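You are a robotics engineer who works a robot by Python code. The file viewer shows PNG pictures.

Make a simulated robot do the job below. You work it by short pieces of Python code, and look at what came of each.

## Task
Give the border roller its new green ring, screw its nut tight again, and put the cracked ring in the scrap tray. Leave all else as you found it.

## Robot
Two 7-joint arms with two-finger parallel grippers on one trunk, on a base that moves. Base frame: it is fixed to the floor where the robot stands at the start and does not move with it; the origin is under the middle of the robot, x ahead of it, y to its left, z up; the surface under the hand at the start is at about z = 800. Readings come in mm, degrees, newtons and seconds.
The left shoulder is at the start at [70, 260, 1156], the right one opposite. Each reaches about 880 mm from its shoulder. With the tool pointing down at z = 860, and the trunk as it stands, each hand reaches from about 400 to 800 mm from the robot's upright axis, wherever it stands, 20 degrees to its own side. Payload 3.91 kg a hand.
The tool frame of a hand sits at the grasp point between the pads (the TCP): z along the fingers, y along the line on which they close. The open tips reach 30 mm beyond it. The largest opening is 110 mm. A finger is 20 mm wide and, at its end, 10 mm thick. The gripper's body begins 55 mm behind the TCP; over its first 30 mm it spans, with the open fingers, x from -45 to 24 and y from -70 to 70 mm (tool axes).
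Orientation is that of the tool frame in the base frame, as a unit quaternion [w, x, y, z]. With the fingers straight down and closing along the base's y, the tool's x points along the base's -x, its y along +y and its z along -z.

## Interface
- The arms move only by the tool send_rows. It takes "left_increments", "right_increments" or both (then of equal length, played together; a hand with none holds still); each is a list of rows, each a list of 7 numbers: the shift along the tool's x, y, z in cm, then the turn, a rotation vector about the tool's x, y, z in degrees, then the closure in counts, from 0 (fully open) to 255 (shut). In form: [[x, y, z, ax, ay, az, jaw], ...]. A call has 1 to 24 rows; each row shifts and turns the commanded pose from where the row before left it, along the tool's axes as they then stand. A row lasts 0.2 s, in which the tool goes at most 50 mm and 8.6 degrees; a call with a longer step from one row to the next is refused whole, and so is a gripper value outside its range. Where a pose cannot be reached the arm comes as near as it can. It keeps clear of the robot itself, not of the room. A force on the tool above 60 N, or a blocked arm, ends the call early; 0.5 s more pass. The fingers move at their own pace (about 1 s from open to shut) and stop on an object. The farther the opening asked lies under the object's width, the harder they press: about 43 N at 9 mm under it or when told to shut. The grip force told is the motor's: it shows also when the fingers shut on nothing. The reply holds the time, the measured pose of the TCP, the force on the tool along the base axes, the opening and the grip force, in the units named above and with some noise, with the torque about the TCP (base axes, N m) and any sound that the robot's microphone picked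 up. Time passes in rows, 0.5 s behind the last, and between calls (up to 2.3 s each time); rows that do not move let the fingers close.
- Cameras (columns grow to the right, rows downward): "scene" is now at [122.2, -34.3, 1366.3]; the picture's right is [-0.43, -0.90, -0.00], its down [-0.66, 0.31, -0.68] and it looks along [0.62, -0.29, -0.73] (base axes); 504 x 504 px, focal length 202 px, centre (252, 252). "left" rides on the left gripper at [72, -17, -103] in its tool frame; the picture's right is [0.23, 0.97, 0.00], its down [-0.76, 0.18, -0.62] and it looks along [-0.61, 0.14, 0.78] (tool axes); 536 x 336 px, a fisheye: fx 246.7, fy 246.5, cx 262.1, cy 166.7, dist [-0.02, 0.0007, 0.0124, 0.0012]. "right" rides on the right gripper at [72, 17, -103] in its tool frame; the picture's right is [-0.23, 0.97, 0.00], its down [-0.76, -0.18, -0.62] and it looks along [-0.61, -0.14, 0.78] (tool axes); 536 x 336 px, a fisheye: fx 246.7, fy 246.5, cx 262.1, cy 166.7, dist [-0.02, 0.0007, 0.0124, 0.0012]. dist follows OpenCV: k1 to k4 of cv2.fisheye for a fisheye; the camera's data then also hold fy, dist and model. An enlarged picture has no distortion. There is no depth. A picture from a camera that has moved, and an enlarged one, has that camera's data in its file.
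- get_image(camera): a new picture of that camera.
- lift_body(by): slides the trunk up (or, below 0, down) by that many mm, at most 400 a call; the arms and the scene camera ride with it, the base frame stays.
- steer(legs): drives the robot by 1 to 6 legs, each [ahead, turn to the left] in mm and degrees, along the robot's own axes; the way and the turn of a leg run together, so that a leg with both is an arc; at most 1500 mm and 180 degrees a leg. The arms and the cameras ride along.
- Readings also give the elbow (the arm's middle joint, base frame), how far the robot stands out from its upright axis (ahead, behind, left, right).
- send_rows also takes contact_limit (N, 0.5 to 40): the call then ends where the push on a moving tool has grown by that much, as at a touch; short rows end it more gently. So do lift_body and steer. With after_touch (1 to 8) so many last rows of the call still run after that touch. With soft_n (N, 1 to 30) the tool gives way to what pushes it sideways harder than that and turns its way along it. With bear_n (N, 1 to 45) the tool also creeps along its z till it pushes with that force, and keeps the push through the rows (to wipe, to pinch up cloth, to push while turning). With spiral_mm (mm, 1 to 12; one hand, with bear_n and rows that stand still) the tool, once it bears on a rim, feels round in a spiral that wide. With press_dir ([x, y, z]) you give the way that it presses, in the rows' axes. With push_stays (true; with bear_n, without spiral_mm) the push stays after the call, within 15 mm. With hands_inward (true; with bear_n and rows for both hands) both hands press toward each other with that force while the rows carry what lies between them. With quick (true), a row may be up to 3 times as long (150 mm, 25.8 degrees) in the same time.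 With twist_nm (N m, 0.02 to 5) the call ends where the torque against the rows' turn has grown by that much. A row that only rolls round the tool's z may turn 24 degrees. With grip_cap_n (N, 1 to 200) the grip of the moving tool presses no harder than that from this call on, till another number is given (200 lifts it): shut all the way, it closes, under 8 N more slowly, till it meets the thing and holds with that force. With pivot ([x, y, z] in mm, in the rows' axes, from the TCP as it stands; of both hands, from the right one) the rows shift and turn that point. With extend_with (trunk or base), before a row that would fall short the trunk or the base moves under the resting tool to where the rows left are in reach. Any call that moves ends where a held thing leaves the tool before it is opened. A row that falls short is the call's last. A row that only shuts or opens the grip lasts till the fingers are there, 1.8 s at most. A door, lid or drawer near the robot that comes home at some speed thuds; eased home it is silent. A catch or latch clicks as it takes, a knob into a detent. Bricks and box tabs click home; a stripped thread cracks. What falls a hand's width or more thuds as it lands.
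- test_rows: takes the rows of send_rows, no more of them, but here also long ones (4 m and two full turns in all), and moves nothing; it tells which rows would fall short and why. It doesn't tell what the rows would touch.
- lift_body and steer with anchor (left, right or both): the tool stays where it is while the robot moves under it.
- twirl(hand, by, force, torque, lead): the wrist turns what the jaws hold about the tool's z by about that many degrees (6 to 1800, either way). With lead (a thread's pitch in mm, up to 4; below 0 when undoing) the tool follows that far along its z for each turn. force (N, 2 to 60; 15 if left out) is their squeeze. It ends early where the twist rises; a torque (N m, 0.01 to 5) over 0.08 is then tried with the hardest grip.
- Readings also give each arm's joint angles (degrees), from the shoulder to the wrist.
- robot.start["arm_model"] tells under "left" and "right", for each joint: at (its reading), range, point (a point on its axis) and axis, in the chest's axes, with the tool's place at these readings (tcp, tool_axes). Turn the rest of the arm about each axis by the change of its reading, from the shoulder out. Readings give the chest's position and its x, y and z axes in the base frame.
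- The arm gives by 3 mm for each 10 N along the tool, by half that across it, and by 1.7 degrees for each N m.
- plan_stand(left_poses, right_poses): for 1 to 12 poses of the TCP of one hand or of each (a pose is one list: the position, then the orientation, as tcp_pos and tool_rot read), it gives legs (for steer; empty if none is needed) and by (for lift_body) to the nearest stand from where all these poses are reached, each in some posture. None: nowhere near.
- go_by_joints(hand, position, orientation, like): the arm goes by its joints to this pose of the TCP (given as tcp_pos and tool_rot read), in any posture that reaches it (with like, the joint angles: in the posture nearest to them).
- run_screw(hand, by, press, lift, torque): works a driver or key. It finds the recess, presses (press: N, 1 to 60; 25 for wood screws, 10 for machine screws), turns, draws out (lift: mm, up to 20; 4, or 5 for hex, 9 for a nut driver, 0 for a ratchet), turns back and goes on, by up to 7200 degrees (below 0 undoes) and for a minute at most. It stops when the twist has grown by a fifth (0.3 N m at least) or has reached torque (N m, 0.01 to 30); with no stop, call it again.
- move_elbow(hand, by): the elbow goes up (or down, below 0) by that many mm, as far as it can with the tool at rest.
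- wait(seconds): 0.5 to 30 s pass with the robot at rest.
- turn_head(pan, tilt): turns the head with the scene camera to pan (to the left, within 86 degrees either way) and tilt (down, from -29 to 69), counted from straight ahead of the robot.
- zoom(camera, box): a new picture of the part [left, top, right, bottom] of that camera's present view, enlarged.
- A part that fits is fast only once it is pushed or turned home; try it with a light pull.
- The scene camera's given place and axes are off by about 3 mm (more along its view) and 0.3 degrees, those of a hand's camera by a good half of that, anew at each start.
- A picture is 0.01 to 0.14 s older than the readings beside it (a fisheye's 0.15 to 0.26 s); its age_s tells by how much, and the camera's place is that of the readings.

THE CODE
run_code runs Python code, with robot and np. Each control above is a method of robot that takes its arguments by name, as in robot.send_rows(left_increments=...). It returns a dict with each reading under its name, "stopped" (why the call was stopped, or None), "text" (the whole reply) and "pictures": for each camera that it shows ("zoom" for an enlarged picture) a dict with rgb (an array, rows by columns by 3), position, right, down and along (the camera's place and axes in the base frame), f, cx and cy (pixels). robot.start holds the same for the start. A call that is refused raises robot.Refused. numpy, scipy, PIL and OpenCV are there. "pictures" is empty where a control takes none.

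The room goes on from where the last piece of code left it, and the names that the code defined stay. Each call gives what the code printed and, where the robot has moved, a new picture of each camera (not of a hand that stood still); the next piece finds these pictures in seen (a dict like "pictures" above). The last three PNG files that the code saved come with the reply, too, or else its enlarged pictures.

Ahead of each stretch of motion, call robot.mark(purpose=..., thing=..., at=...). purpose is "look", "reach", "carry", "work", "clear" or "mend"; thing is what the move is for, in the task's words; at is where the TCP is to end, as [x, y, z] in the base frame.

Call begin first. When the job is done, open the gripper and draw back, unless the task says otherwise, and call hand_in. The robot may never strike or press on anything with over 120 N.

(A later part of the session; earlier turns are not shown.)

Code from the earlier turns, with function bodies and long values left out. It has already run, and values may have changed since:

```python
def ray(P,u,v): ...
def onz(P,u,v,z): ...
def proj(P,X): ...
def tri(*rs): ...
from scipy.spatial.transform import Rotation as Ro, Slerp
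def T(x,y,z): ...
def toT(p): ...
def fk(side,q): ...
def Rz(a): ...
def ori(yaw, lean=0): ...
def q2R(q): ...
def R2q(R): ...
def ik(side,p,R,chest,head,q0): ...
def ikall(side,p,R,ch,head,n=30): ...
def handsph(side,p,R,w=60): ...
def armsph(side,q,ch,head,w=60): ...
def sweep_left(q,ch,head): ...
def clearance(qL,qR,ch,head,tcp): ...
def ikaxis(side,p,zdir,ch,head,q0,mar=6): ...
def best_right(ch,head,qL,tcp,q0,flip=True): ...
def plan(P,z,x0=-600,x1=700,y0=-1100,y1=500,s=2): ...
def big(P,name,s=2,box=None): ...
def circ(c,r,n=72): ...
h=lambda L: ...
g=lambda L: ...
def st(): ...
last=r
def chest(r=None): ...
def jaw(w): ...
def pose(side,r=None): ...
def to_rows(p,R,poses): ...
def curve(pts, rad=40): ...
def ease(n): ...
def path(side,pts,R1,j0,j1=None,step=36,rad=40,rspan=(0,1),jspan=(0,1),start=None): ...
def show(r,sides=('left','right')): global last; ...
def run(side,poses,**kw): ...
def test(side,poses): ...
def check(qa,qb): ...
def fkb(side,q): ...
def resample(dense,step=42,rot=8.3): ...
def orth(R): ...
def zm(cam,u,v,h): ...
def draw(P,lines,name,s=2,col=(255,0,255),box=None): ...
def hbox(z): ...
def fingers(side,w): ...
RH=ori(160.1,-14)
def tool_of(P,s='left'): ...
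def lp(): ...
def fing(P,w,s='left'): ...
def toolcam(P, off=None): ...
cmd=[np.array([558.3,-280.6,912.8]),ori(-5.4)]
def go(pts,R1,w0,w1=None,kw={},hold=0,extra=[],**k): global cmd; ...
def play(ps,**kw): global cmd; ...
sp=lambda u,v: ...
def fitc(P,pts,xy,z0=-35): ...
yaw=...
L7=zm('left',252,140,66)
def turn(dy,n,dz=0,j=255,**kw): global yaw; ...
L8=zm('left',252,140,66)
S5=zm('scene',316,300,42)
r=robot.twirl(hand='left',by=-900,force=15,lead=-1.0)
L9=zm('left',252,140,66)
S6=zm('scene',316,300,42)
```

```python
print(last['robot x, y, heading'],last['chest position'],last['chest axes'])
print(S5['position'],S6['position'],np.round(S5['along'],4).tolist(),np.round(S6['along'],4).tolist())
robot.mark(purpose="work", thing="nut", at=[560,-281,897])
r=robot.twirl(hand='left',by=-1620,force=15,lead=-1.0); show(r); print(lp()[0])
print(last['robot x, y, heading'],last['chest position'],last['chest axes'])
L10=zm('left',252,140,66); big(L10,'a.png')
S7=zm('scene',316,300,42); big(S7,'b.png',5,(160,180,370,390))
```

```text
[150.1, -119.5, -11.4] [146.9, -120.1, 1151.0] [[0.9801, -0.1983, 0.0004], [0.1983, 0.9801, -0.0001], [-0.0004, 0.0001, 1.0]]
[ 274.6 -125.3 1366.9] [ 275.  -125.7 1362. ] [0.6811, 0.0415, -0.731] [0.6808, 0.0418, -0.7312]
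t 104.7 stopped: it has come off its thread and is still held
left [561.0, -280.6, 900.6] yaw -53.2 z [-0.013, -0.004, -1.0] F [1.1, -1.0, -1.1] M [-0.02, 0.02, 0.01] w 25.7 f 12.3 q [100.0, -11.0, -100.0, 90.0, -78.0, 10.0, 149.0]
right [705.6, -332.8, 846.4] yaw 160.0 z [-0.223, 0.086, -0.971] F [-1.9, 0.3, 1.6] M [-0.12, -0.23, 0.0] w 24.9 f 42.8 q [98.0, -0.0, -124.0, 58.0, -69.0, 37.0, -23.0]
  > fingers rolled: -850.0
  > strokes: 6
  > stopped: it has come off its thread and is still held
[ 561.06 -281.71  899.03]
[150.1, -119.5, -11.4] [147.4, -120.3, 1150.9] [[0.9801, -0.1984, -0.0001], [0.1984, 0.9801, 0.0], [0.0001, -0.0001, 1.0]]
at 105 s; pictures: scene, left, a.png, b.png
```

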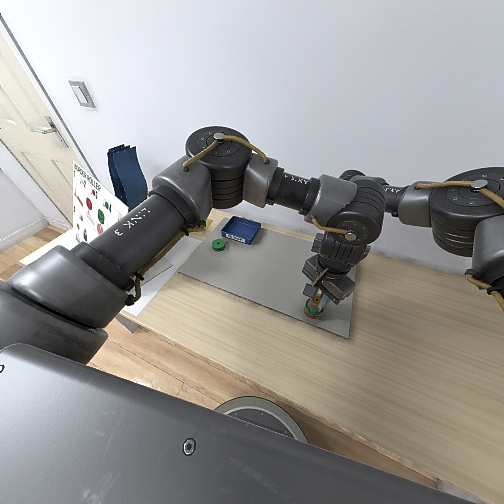

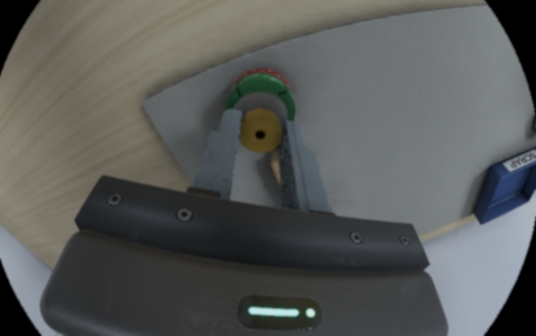

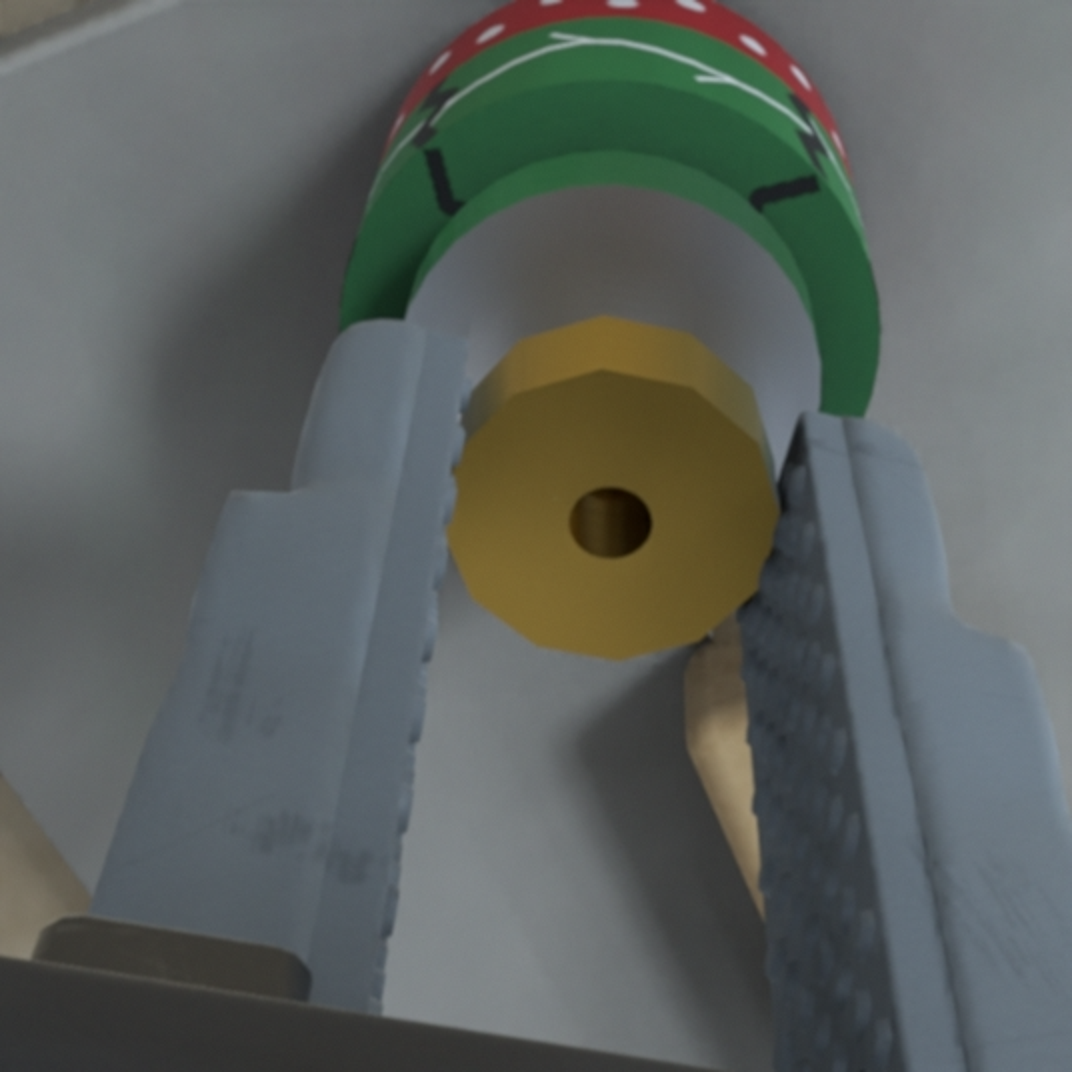

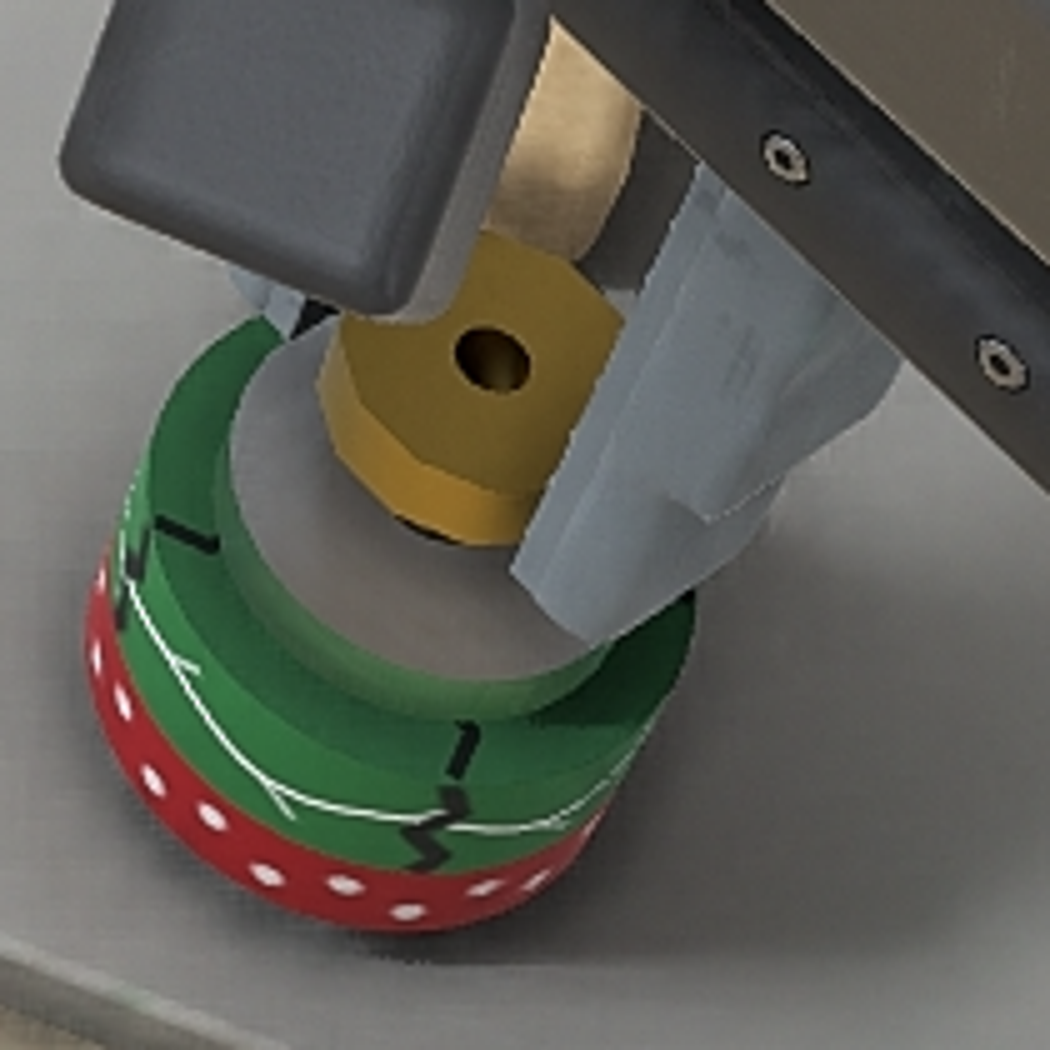

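```python
def resync():
    global cmd
    p1,R1=pose('left'); p2,R2_=lp()
    cmd=[(p1+p2)/2,Ro.from_matrix(np.stack([R1,R2_])).mean().as_matrix()]; return cmd
resync(); print(cmd[0])
yaw=306.8; RL=ori(yaw)
NS=T(635,40,0)[:2]; WS=T(635,110,0)[:2]
robot.mark(purpose="carry", thing="nut", at=[float(NS[0]),float(NS[1]),841])
r=go([cmd[0]+[0,0,18],np.r_[NS,905],np.r_[NS,848]],RL,0,step=28,rad=[12,40],kw=dict(grip_cap_n=20))
def down(dz,j,lim=3,st=2.0,**kw):
    global cmd
    n=int(np.ceil(dz/st)); p=cmd[0].copy()
    r=play([(p-[0,0,dz*(i+1)/n],cmd[1],j) for i in range(n)],contact_limit=lim,**kw)
    if r['stopped']: cmd[0][2]=(pose('left')[0][2]+lp()[0][2])/2-max(0,r['left_ft_force'][2])*0.3
    return r
if r and not r['stopped']: r=down(11,255)
L11=zm('left',252,140,66); big(L11,'a.png')
```

```text
[ 561.03 -281.15  899.81]
8 rows; cmd [ 608.8  -184.91  848.  ]
t 106.8 stopped: None
left [608.9, -187.0, 849.0] yaw -53.5 z [-0.003, 0.004, -1.0] F [-0.2, 0.0, 0.0] M [-0.04, -0.01, 0.01] w 25.6 f 17.3 q [99.0, 2.0, -111.0, 100.0, -68.0, 5.0, 145.0]
right [705.6, -332.7, 846.4] yaw 160.1 z [-0.223, 0.083, -0.971] F [-0.2, 1.0, -1.0] M [-0.09, -0.26, 0.0] w 24.9 f 43.4 q [97.0, -0.0, -124.0, 58.0, -69.0, 37.0, -23.0]
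  > left joints allow a turn about the tool's z of: [330.0, -30.0]
  by camera [ 609.04 -184.43  847.24]
STOPPED: cmd is unsure
6 rows; cmd [ 608.8  -184.91  837.  ]
t 107.9 stopped: stopped in row 3 (left hand): the force on the tool changed by as much as was asked; the commanded pose now lies on the row's line, as far along as the tool got
left [609.6, -186.7, 846.8] yaw -53.5 z [-0.003, 0.004, -1.0] F [0.6, -0.2, 0.9] M [0.04, 0.0, -0.02] w 25.6 f 16.7 q [99.0, 2.0, -111.0, 100.0, -68.0, 5.0, 145.0]
right [705.3, -332.7, 846.4] yaw 160.3 z [-0.223, 0.083, -0.971] F [-1.5, -0.7, 0.0] M [-0.01, 0.0, 0.02] w 24.9 f 42.9 q [97.0, -0.0, -124.0, 58.0, -69.0, 37.0, -23.0]
  > left joints allow a turn about the tool's z of: [330.0, -30.0]
  > stopped in row 3 (left hand): the force on the tool changed by as much as was asked; the commanded pose now lies on the row's line, as far along as the tool got
  by camera [ 608.92 -185.43  845.83]
at 108 s; pictures: scene, left, a.png
```

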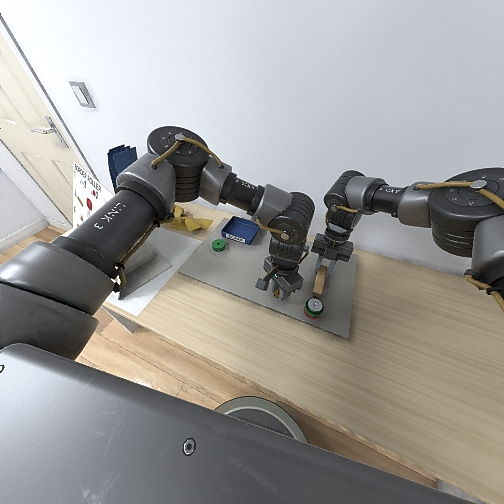

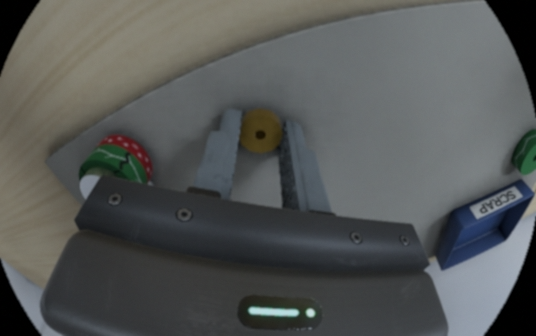

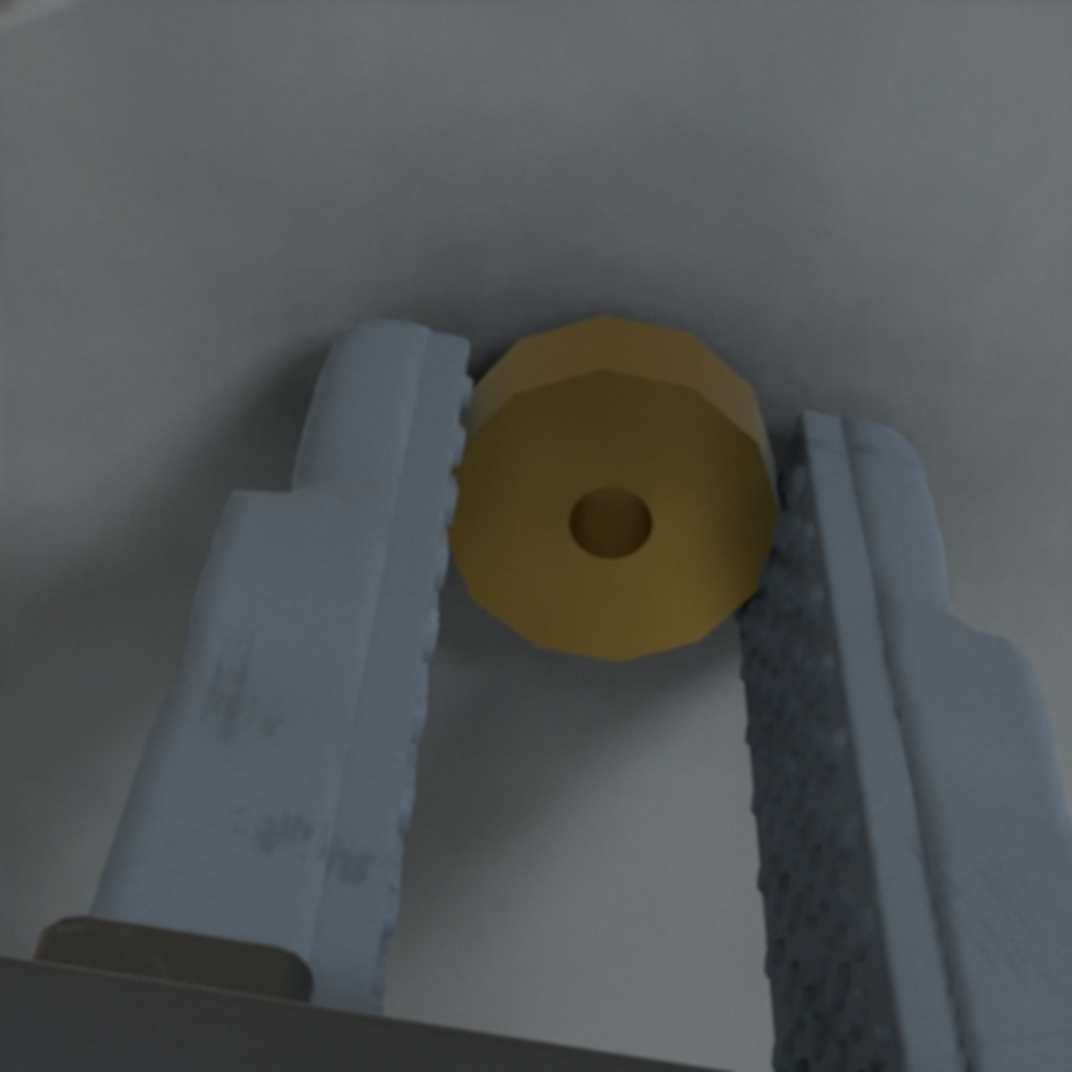

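```python
S8=zm('scene',296,300,42); big(S8,'a.png',3,(70,100,430,400))
L12=zm('left',112,160,52); big(L12,'b.png')
print([onz(seen['left'],47,160,z) for z in (810,815)])
```

```text
[array([ 496.07, -362.36,  810.  ]), array([ 498.11, -354.29,  815.  ])]
at 108 s; pictures: a.png, b.png
```

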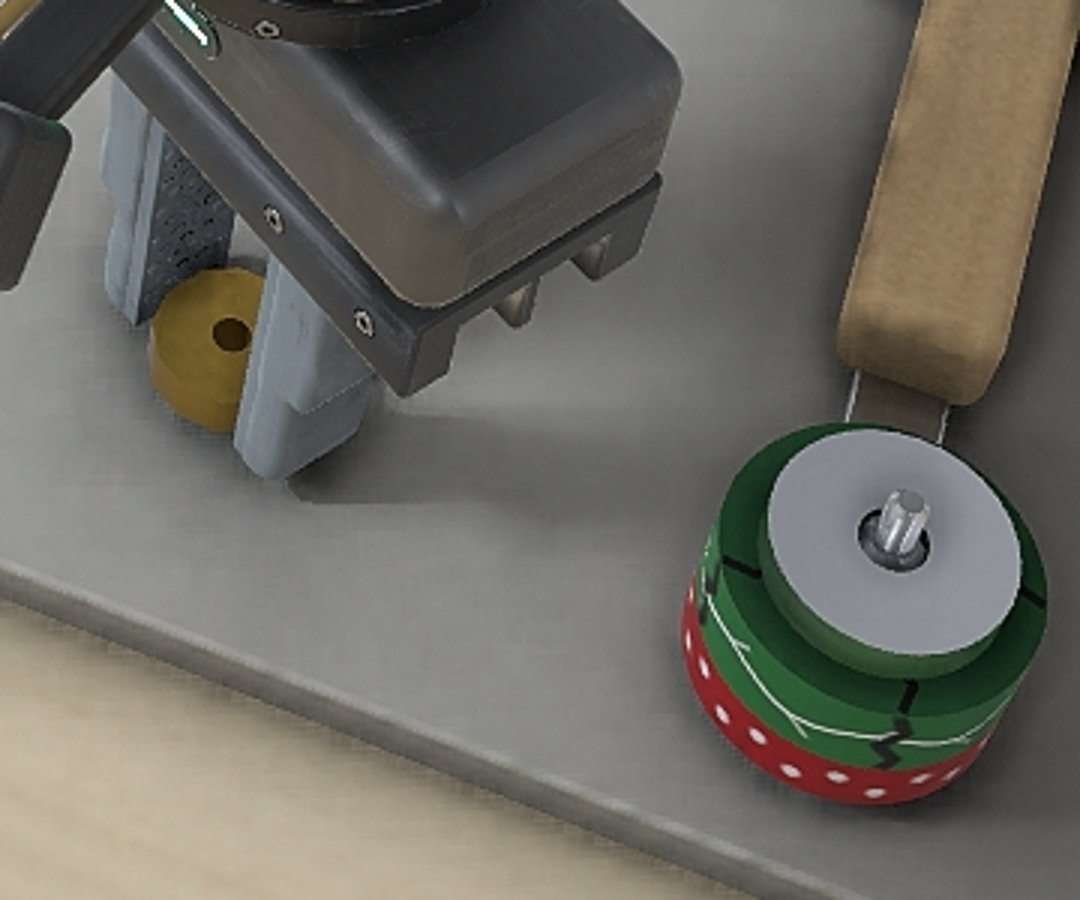

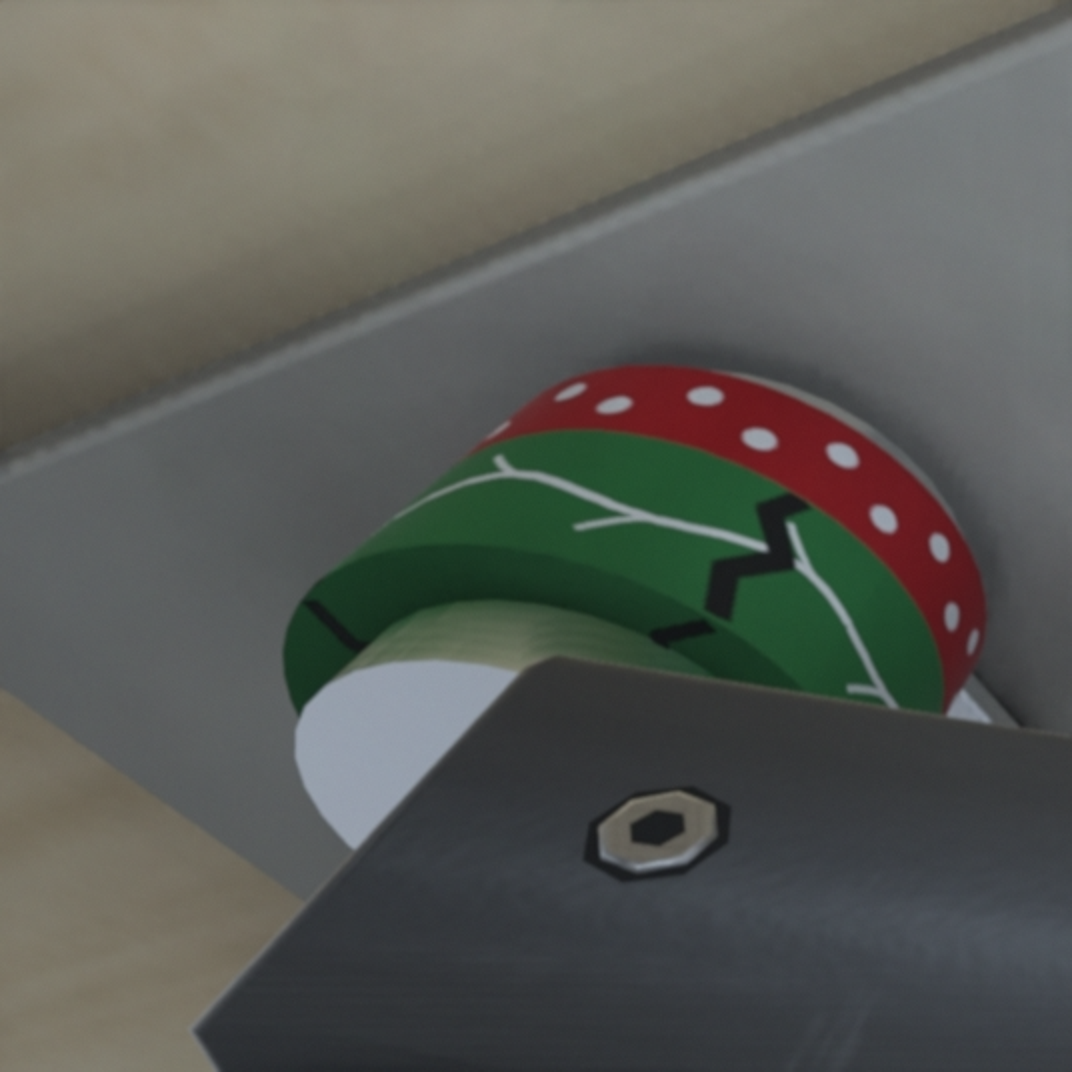

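```python
p=cmd[0]-[0,0,1.0]
r=play([(p,RL,255)]*3)
```

```text
3 rows; cmd [ 608.8  -184.91  845.04]
t 108.6 stopped: None
left [608.7, -184.7, 846.3] yaw -53.3 z [0.002, -0.001, -1.0] F [1.6, -1.2, 2.7] M [-0.04, -0.08, 0.02] w 25.6 f 16.9 q [99.0, 2.0, -111.0, 100.0, -68.0, 5.0, 145.0]
right [705.4, -332.7, 846.4] yaw 160.3 z [-0.223, 0.083, -0.971] F [-0.8, 0.7, 1.0] M [0.0, -0.03, 0.04] w 24.9 f 43.2 q [97.0, -0.0, -124.0, 58.0, -69.0, 37.0, -23.0]
  > left_mean force: [1.96, -0.26, 2.2]
  > right_mean force: [-2.05, 0.27, 0.67]
  > left joints allow a turn about the tool's z of: [330.0, -30.0]
  by camera [ 610.35 -184.84  846.16]
at 109 s; pictures: scene
```

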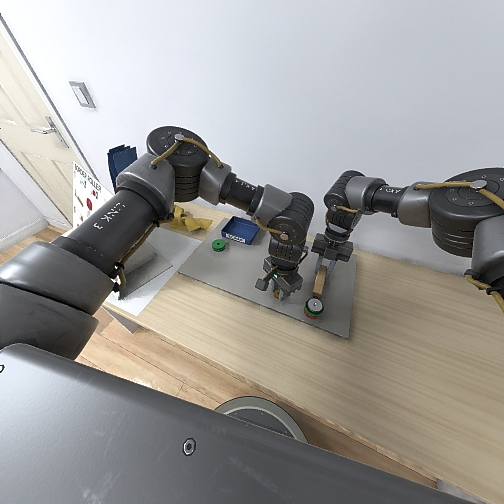

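```python
NUTSET=np.array([609.2,-185.2,846.3])
def play(ps,press=0,**kw):
    global cmd
    r=None
    n=int(np.ceil(len(ps)/24)); m=int(np.ceil(len(ps)/n))
    t=robot.test_rows(left_increments=to_rows(*cmd,ps[::-1][::n][::-1]))['text']
    if 'every row' not in t: print('NOT RUN',len(ps),t); return None
    for i in range(n):
        part=ps[i*m:(i+1)*m]; rows=to_rows(*cmd,part); k=dict(kw)
        if press and i==0:
            d=RH.T@np.array([0,0,-press])/10
            k['right_increments']=[[float(d[0]),float(d[1]),float(d[2]),0,0,0,255]]+[[0,0,0,0,0,0,255]]*(len(rows)-1)
        r=robot.send_rows(left_increments=rows,**k)
        cmd=[np.array(part[-1][0],float),part[-1][1]]
        if r['stopped']: print('STOPPED: cmd is unsure'); break
    print(len(ps),'rows; cmd',cmd[0]); show(r); print('  by camera',lp()[0]); return r
robot.mark(purpose="clear", thing="nut", at=[609,-185,890])
r=play([(cmd[0]+[0,0,.7],RL,255),(cmd[0]+[0,0,.7],RL,jaw(36))])
L13=zm('left',252,140,66); big(L13,'b.png')
AX=np.array([560.7,-281.2])
robot.mark(purpose="reach", thing="washer", at=[560.7,-281.2,879])
r=go([np.r_[cmd[0][:2],918],np.r_[AX,918],np.r_[AX,879.5]],RL,36,50,step=26,rad=[35,18],jspan=(0,.5))
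L14=zm('left',252,140,66); big(L14,'a.png')
```

```text
2 rows; cmd [ 608.8  -184.91  845.74]
t 109.5 stopped: None
left [608.6, -184.6, 846.1] yaw -53.3 z [-0.003, -0.001, -1.0] F [0.7, -0.4, 0.5] M [0.02, 0.0, 0.0] w 35.5 f 0.1 q [99.0, 2.0, -111.0, 100.0, -68.0, 5.0, 145.0]
right [705.4, -332.7, 846.4] yaw 160.3 z [-0.223, 0.083, -0.971] F [-1.1, -0.7, 0.5] M [-0.04, -0.01, 0.03] w 24.9 f 42.8 q [97.0, -0.0, -124.0, 58.0, -69.0, 37.0, -23.0]
  > left joints allow a turn about the tool's z of: [330.0, -30.0]
  by camera [ 610.38 -184.8   846.05]
10 rows; cmd [ 560.7 -281.2  879.5]
t 112.0 stopped: None
left [561.9, -280.7, 879.4] yaw -53.4 z [0.004, -0.002, -1.0] F [0.1, -0.1, 0.8] M [0.0, 0.0, -0.04] w 49.4 f 0.1 q [102.0, -12.0, -107.0, 91.0, -71.0, 11.0, 151.0]
right [705.5, -332.9, 846.4] yaw 160.1 z [-0.223, 0.083, -0.971] F [-0.7, 1.1, 1.3] M [-0.02, -0.12, -0.03] w 24.9 f 42.9 q [97.0, -0.0, -124.0, 58.0, -69.0, 37.0, -23.0]
  > left joints allow a turn about the tool's z of: [190.0, -20.0]
  by camera [ 561.55 -282.25  878.96]
at 112 s; pictures: scene, left, b.png, a.png
```

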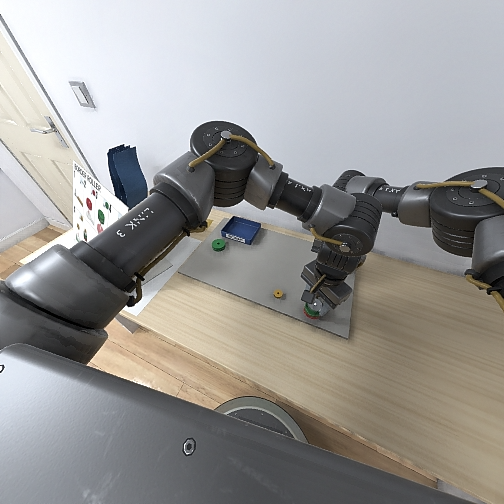

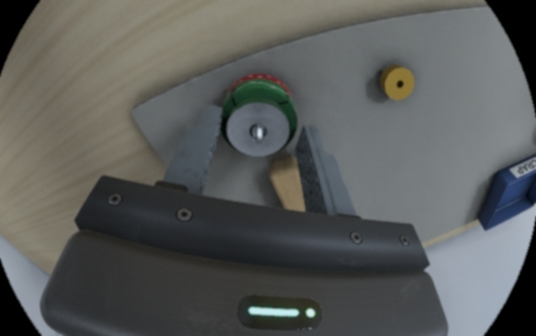

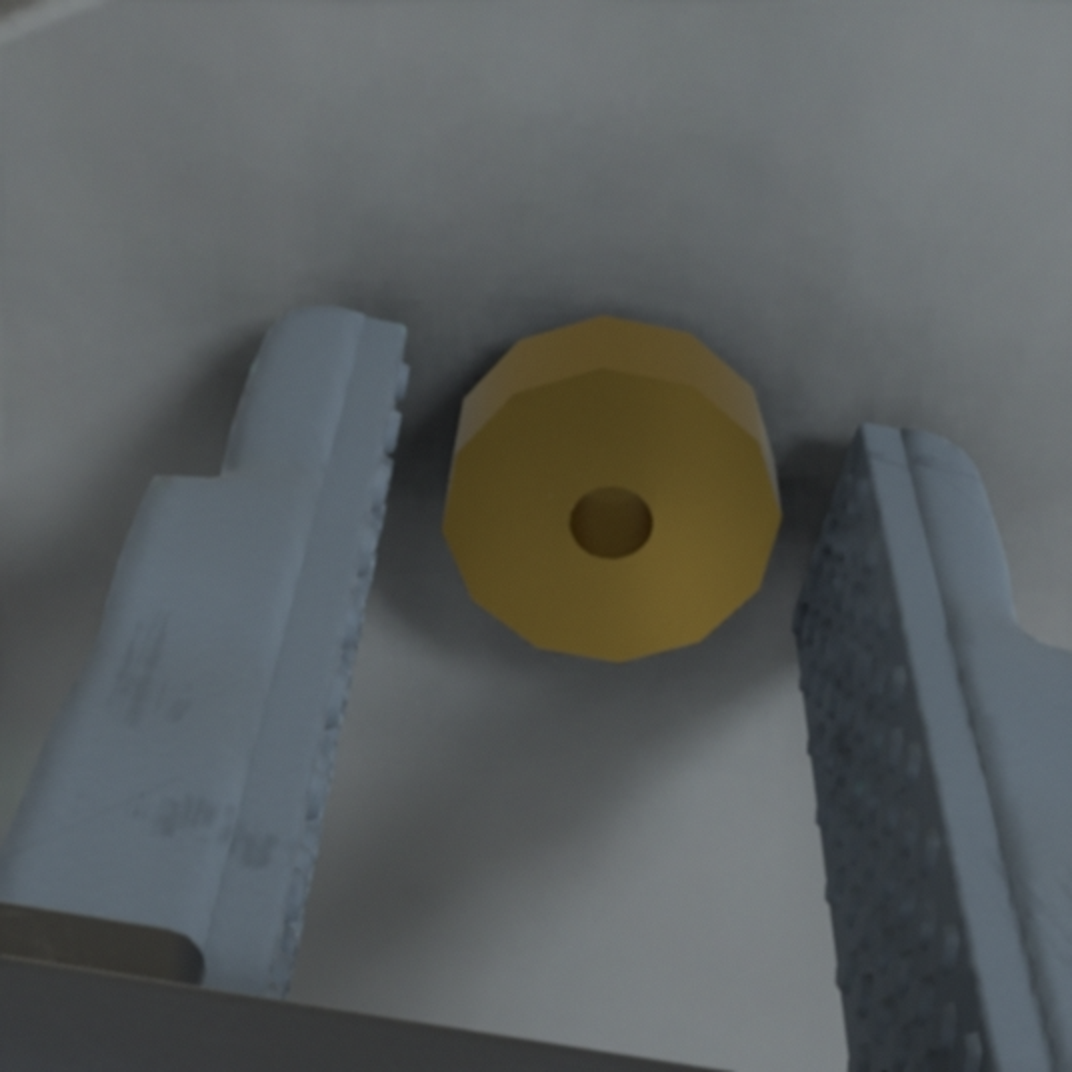

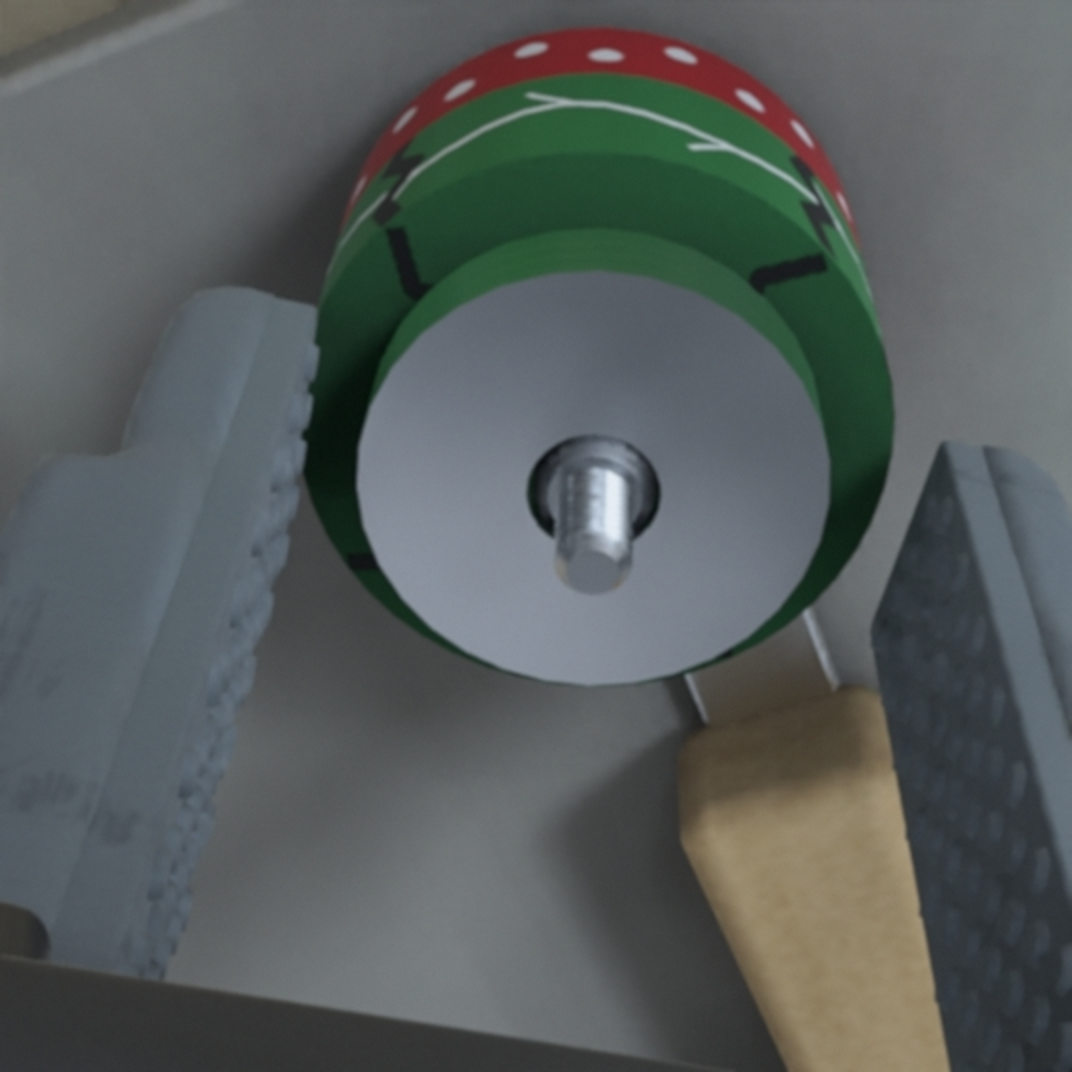

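```python
def fitz(P,pts,z):
    X=np.array([onz(P,u,v,z)[:2] for u,v in pts]); A=np.c_[2*X,np.ones(len(X))]; s=np.linalg.lstsq(A,(X**2).sum(1),rcond=None)[0]
    r_=np.sqrt(s[2]+s[0]**2+s[1]**2); return s[:2],round(float(2*r_),2),round(float(np.abs(np.linalg.norm(X-s[:2],axis=1)-r_).max()),2)
Q=toolcam(L14)
wp=h([(595,271),(357,480),(831,480),(595,685),(420,330),(770,330),(410,620),(780,620)])
for z in (-22,-23.5,-25): print(z,fitz(Q,wp,z),'hole',fitz(Q,h([(528,492),(661,492),(595,435),(548,533),(641,533)]),z),'tip',onz(Q,594.5/2,569/2,z+11))
print('nut ref',[onz(Q,610/2,523/2,z) for z in (-20.5,-21.5)],[onz(Q,612/2,531/2,z) for z in (-20,-21)])
xy=fitz(Q,wp,-23.5)[0]
print('green top',fitc(Q,h([(595,152),(894,420),(303,450),(390,610),(810,600),(340,270),(850,275)]),xy),'washer bottom',fitc(Q,h([(595,229),(440,280),(750,275)]),xy))
```

```text
-22 (array([-2.22, -2.11]), 36.99, 0.45) hole (array([-2.41, -2.17]), 10.17, 0.04) tip [ -2.62  -2.1  -11.  ]
-23.5 (array([-1.36, -1.93]), 37.44, 0.46) hole (array([-1.55, -1.99]), 10.29, 0.04) tip [ -1.68  -1.9  -12.5 ]
-25 (array([-0.5 , -1.75]), 37.89, 0.46) hole (array([-0.69, -1.81]), 10.42, 0.04) tip [ -0.74  -1.71 -14.  ]
nut ref [array([ -1.01,  -0.61, -20.5 ]), array([ -0.42,  -0.48, -21.5 ])] [array([ -0.65,  -0.37, -20.  ]), array([ -0.05,  -0.23, -21.  ])]
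green top (array([ 24.21, -32.04]), np.float64(0.26)) washer bottom (array([ 19.52, -28.68]), np.float64(0.23))
at 112 s; pictures: none, as the robot has not moved
```

```python
p=cmd[0]+Rz(yaw)@np.array([-1.1,-1.5,-0.5])
robot.mark(purpose="reach", thing="washer", at=[float(x) for x in p])
r=play([(p,RL,jaw(45)),(p,RL,255)],press=2.5)
L15=zm('left',252,140,66); big(L15,'a.png')
AXc=cmd[0].copy()
```

```text
2 rows; cmd [ 558.84 -281.22  879.  ]
t 113.5 stopped: None
left [559.7, -283.4, 879.6] yaw -53.2 z [0.005, -0.003, -1.0] F [0.6, -0.9, 0.0] M [-0.02, 0.0, 0.02] w 37.1 f 21.2 q [101.0, -12.0, -107.0, 91.0, -71.0, 10.0, 151.0]
right [705.5, -332.9, 846.4] yaw 160.1 z [-0.223, 0.083, -0.971] F [-1.5, -0.7, 4.6] M [-0.01, -0.01, -0.04] w 24.9 f 42.9 q [97.0, -0.0, -125.0, 57.0, -69.0, 37.0, -23.0]
  > left joints allow a turn about the tool's z of: [190.0, -20.0]
  > right joints allow a turn about the tool's z of: [200.0, -170.0]
  by camera [ 559.41 -281.79  879.91]
at 114 s; pictures: scene, left, a.png
```

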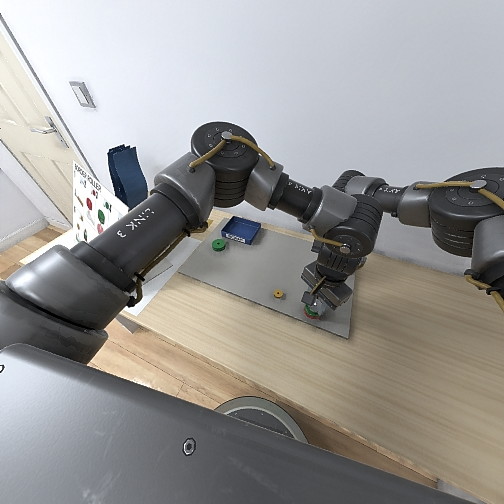

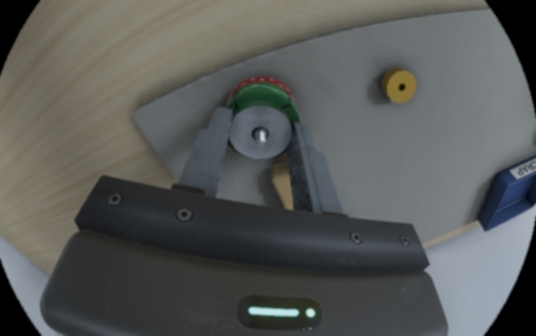

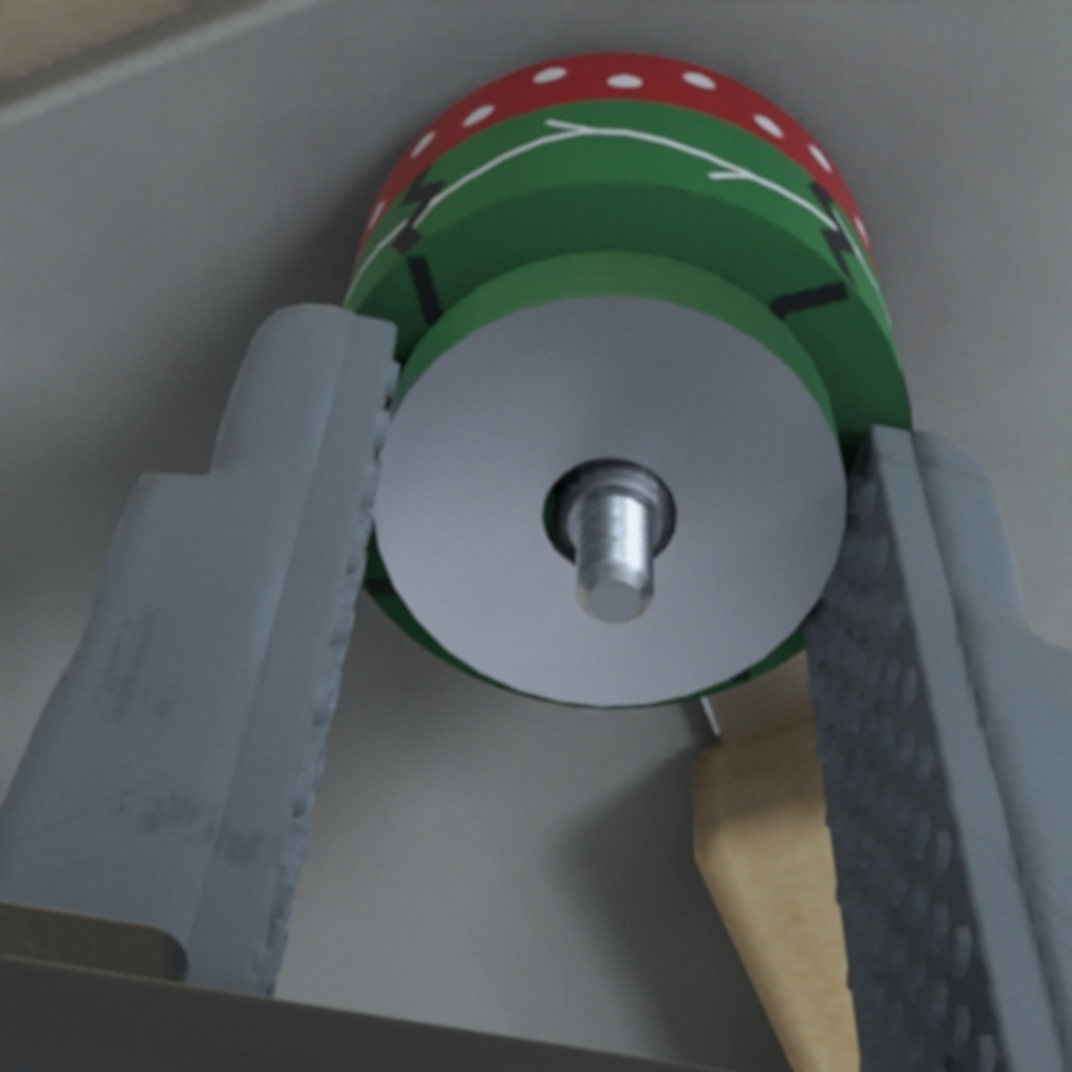

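```python
robot.mark(purpose="carry", thing="washer", at=[float(WS[0]),float(WS[1]),843])
p=cmd[0].copy()
up=[(p+[0,0,d],RL,255) for d in (4,12,24)]
ps=up+path('left',[p+[0,0,46],np.r_[WS,915],np.r_[WS,847]],RL,255,start=(up[-1][0],RL),step=34,rad=[14,45])+[(np.r_[WS,843.3],RL,255)]*3
r=play(ps)
L16=zm('left',252,140,66); big(L16,'a.png')
S9=zm('scene',316,300,42); big(S9,'b.png',5,(160,180,370,390))
```

```text
15 rows; cmd [ 633.31 -119.35  843.3 ]
t 116.6 stopped: None
left [633.1, -119.8, 844.1] yaw -53.5 z [-0.001, 0.003, -1.0] F [-1.1, 1.0, 0.1] M [0.02, -0.02, 0.0] w 36.8 f 21.6 q [100.0, 12.0, -115.0, 105.0, -66.0, 4.0, 140.0]
right [705.6, -332.8, 846.4] yaw 160.1 z [-0.223, 0.083, -0.971] F [-0.2, 0.3, 5.3] M [0.0, 0.02, -0.02] w 24.9 f 43.1 q [97.0, -0.0, -125.0, 57.0, -69.0, 37.0, -23.0]
  > left_mean force: [-0.21, 0.08, -0.23]
  > right_mean force: [-0.78, -0.2, 4.7]
  > left joints allow a turn about the tool's z of: [320.0, -30.0]
  by camera [ 634.47 -119.68  843.64]
at 117 s; pictures: scene, left, a.png, b.png
```

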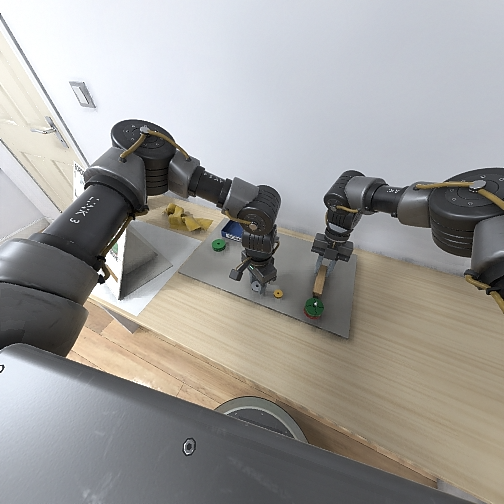

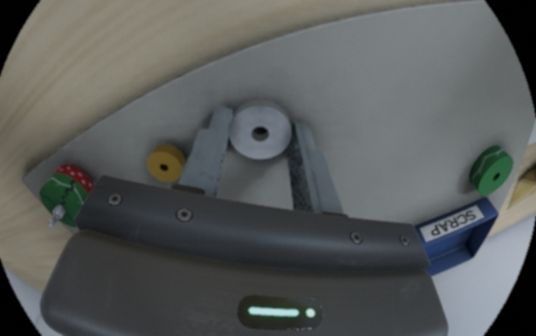

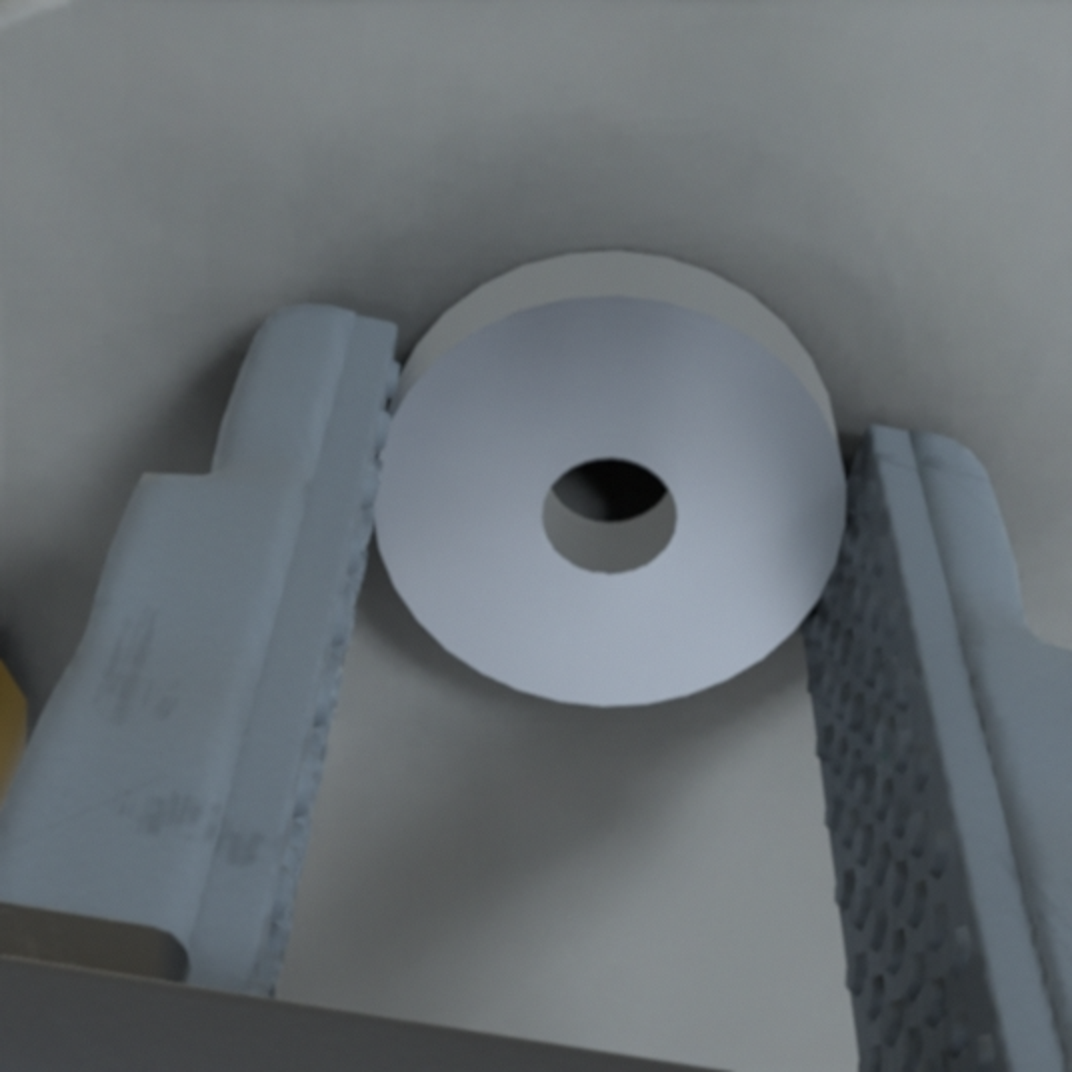

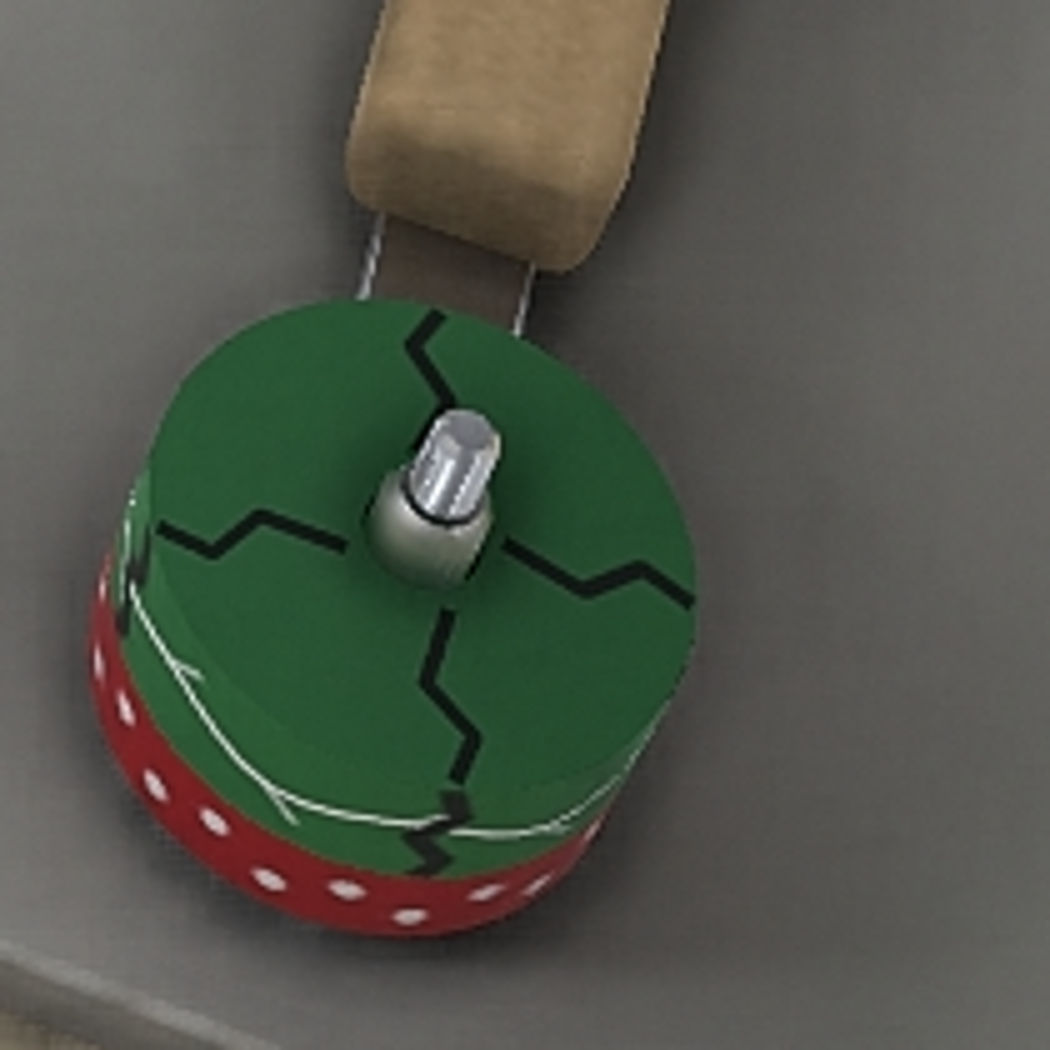

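```python
L16n=zm('left',488,170,30)
for k in range(3):
    r=play([(cmd[0]-[0,0,1.6],RL,255)]*3)
    if r['left_mean force'][2]>0.7: break
Fz=r['left_mean force'][2]
WSET=cmd[0]+[0,0,0.3*max(0,Fz+.5)]; print('WSET',WSET)
robot.mark(purpose="clear", thing="washer", at=[float(WS[0]),float(WS[1]),900])
r=play([(WSET,RL,255),(WSET,RL,jaw(47))])
L17=zm('left',252,140,66); big(L17,'b.png')
AX=AXc[:2]+Rz(yaw)[:2,:2]@np.array([0.5,0.3])
robot.mark(purpose="reach", thing="cracked ring", at=[float(AX[0]),float(AX[1]),864])
r=go([np.r_[cmd[0][:2],920],np.r_[AX,920],np.r_[AX,863.5]],RL,47,63,step=30,rad=[40,22],jspan=(0.1,.6))
L18=zm('left',252,140,66); big(L18,'a.png')
```

```text
3 rows; cmd [ 633.31 -119.35  841.7 ]
t 117.3 stopped: None
left [635.0, -118.5, 843.5] yaw -53.2 z [-0.001, 0.003, -1.0] F [-0.5, 0.0, 2.3] M [-0.01, 0.03, -0.01] w 36.8 f 20.6 q [100.0, 12.0, -115.0, 105.0, -66.0, 4.0, 140.0]
right [705.6, -332.8, 846.4] yaw 160.1 z [-0.223, 0.083, -0.971] F [0.0, -0.2, 4.5] M [0.0, 0.02, -0.01] w 24.9 f 43.3 q [97.0, -0.0, -125.0, 57.0, -69.0, 37.0, -23.0]
  > left_mean force: [-0.26, 0.31, 2.58]
  > right_mean force: [-0.24, -0.41, 4.01]
  > left joints allow a turn about the tool's z of: [320.0, -30.0]
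  by camera [ 635.57 -119.44  842.82]
WSET [ 633.31 -119.35  842.62]
2 rows; cmd [ 633.31 -119.35  842.62]
t 118.1 stopped: None
left [634.8, -119.5, 844.0] yaw -53.2 z [-0.001, 0.003, -1.0] F [0.5, 0.4, 0.7] M [0.01, 0.02, -0.01] w 46.9 f 0.0 q [100.0, 12.0, -115.0, 105.0, -66.0, 4.0, 140.0]
right [705.6, -332.8, 846.4] yaw 160.1 z [-0.223, 0.083, -0.971] F [-0.3, -0.2, 4.5] M [0.0, 0.07, 0.01] w 24.9 f 43.1 q [97.0, -0.0, -125.0, 57.0, -69.0, 37.0, -23.0]
  > left joints allow a turn about the tool's z of: [320.0, -30.0]
  by camera [ 634.92 -119.47  842.47]
12 rows; cmd [ 559.38 -281.44  863.5 ]
t 120.9 stopped: None
left [559.1, -280.9, 865.7] yaw -53.2 z [0.003, 0.001, -1.0] F [-0.6, 0.8, 0.5] M [0.0, 0.01, 0.0] w 62.8 f 0.1 q [101.0, -13.0, -109.0, 91.0, -68.0, 10.0, 152.0]
right [705.6, -332.8, 846.4] yaw 160.3 z [-0.223, 0.083, -0.971] F [0.3, -0.6, 4.4] M [-0.04, 0.0, 0.01] w 24.9 f 43.3 q [97.0, -0.0, -125.0, 57.0, -69.0, 37.0, -23.0]
  > left joints allow a turn about the tool's z of: [170.0, -20.0]
  by camera [ 560.2  -279.27  864.73]
at 121 s; pictures: scene, left, b.png, a.png
```

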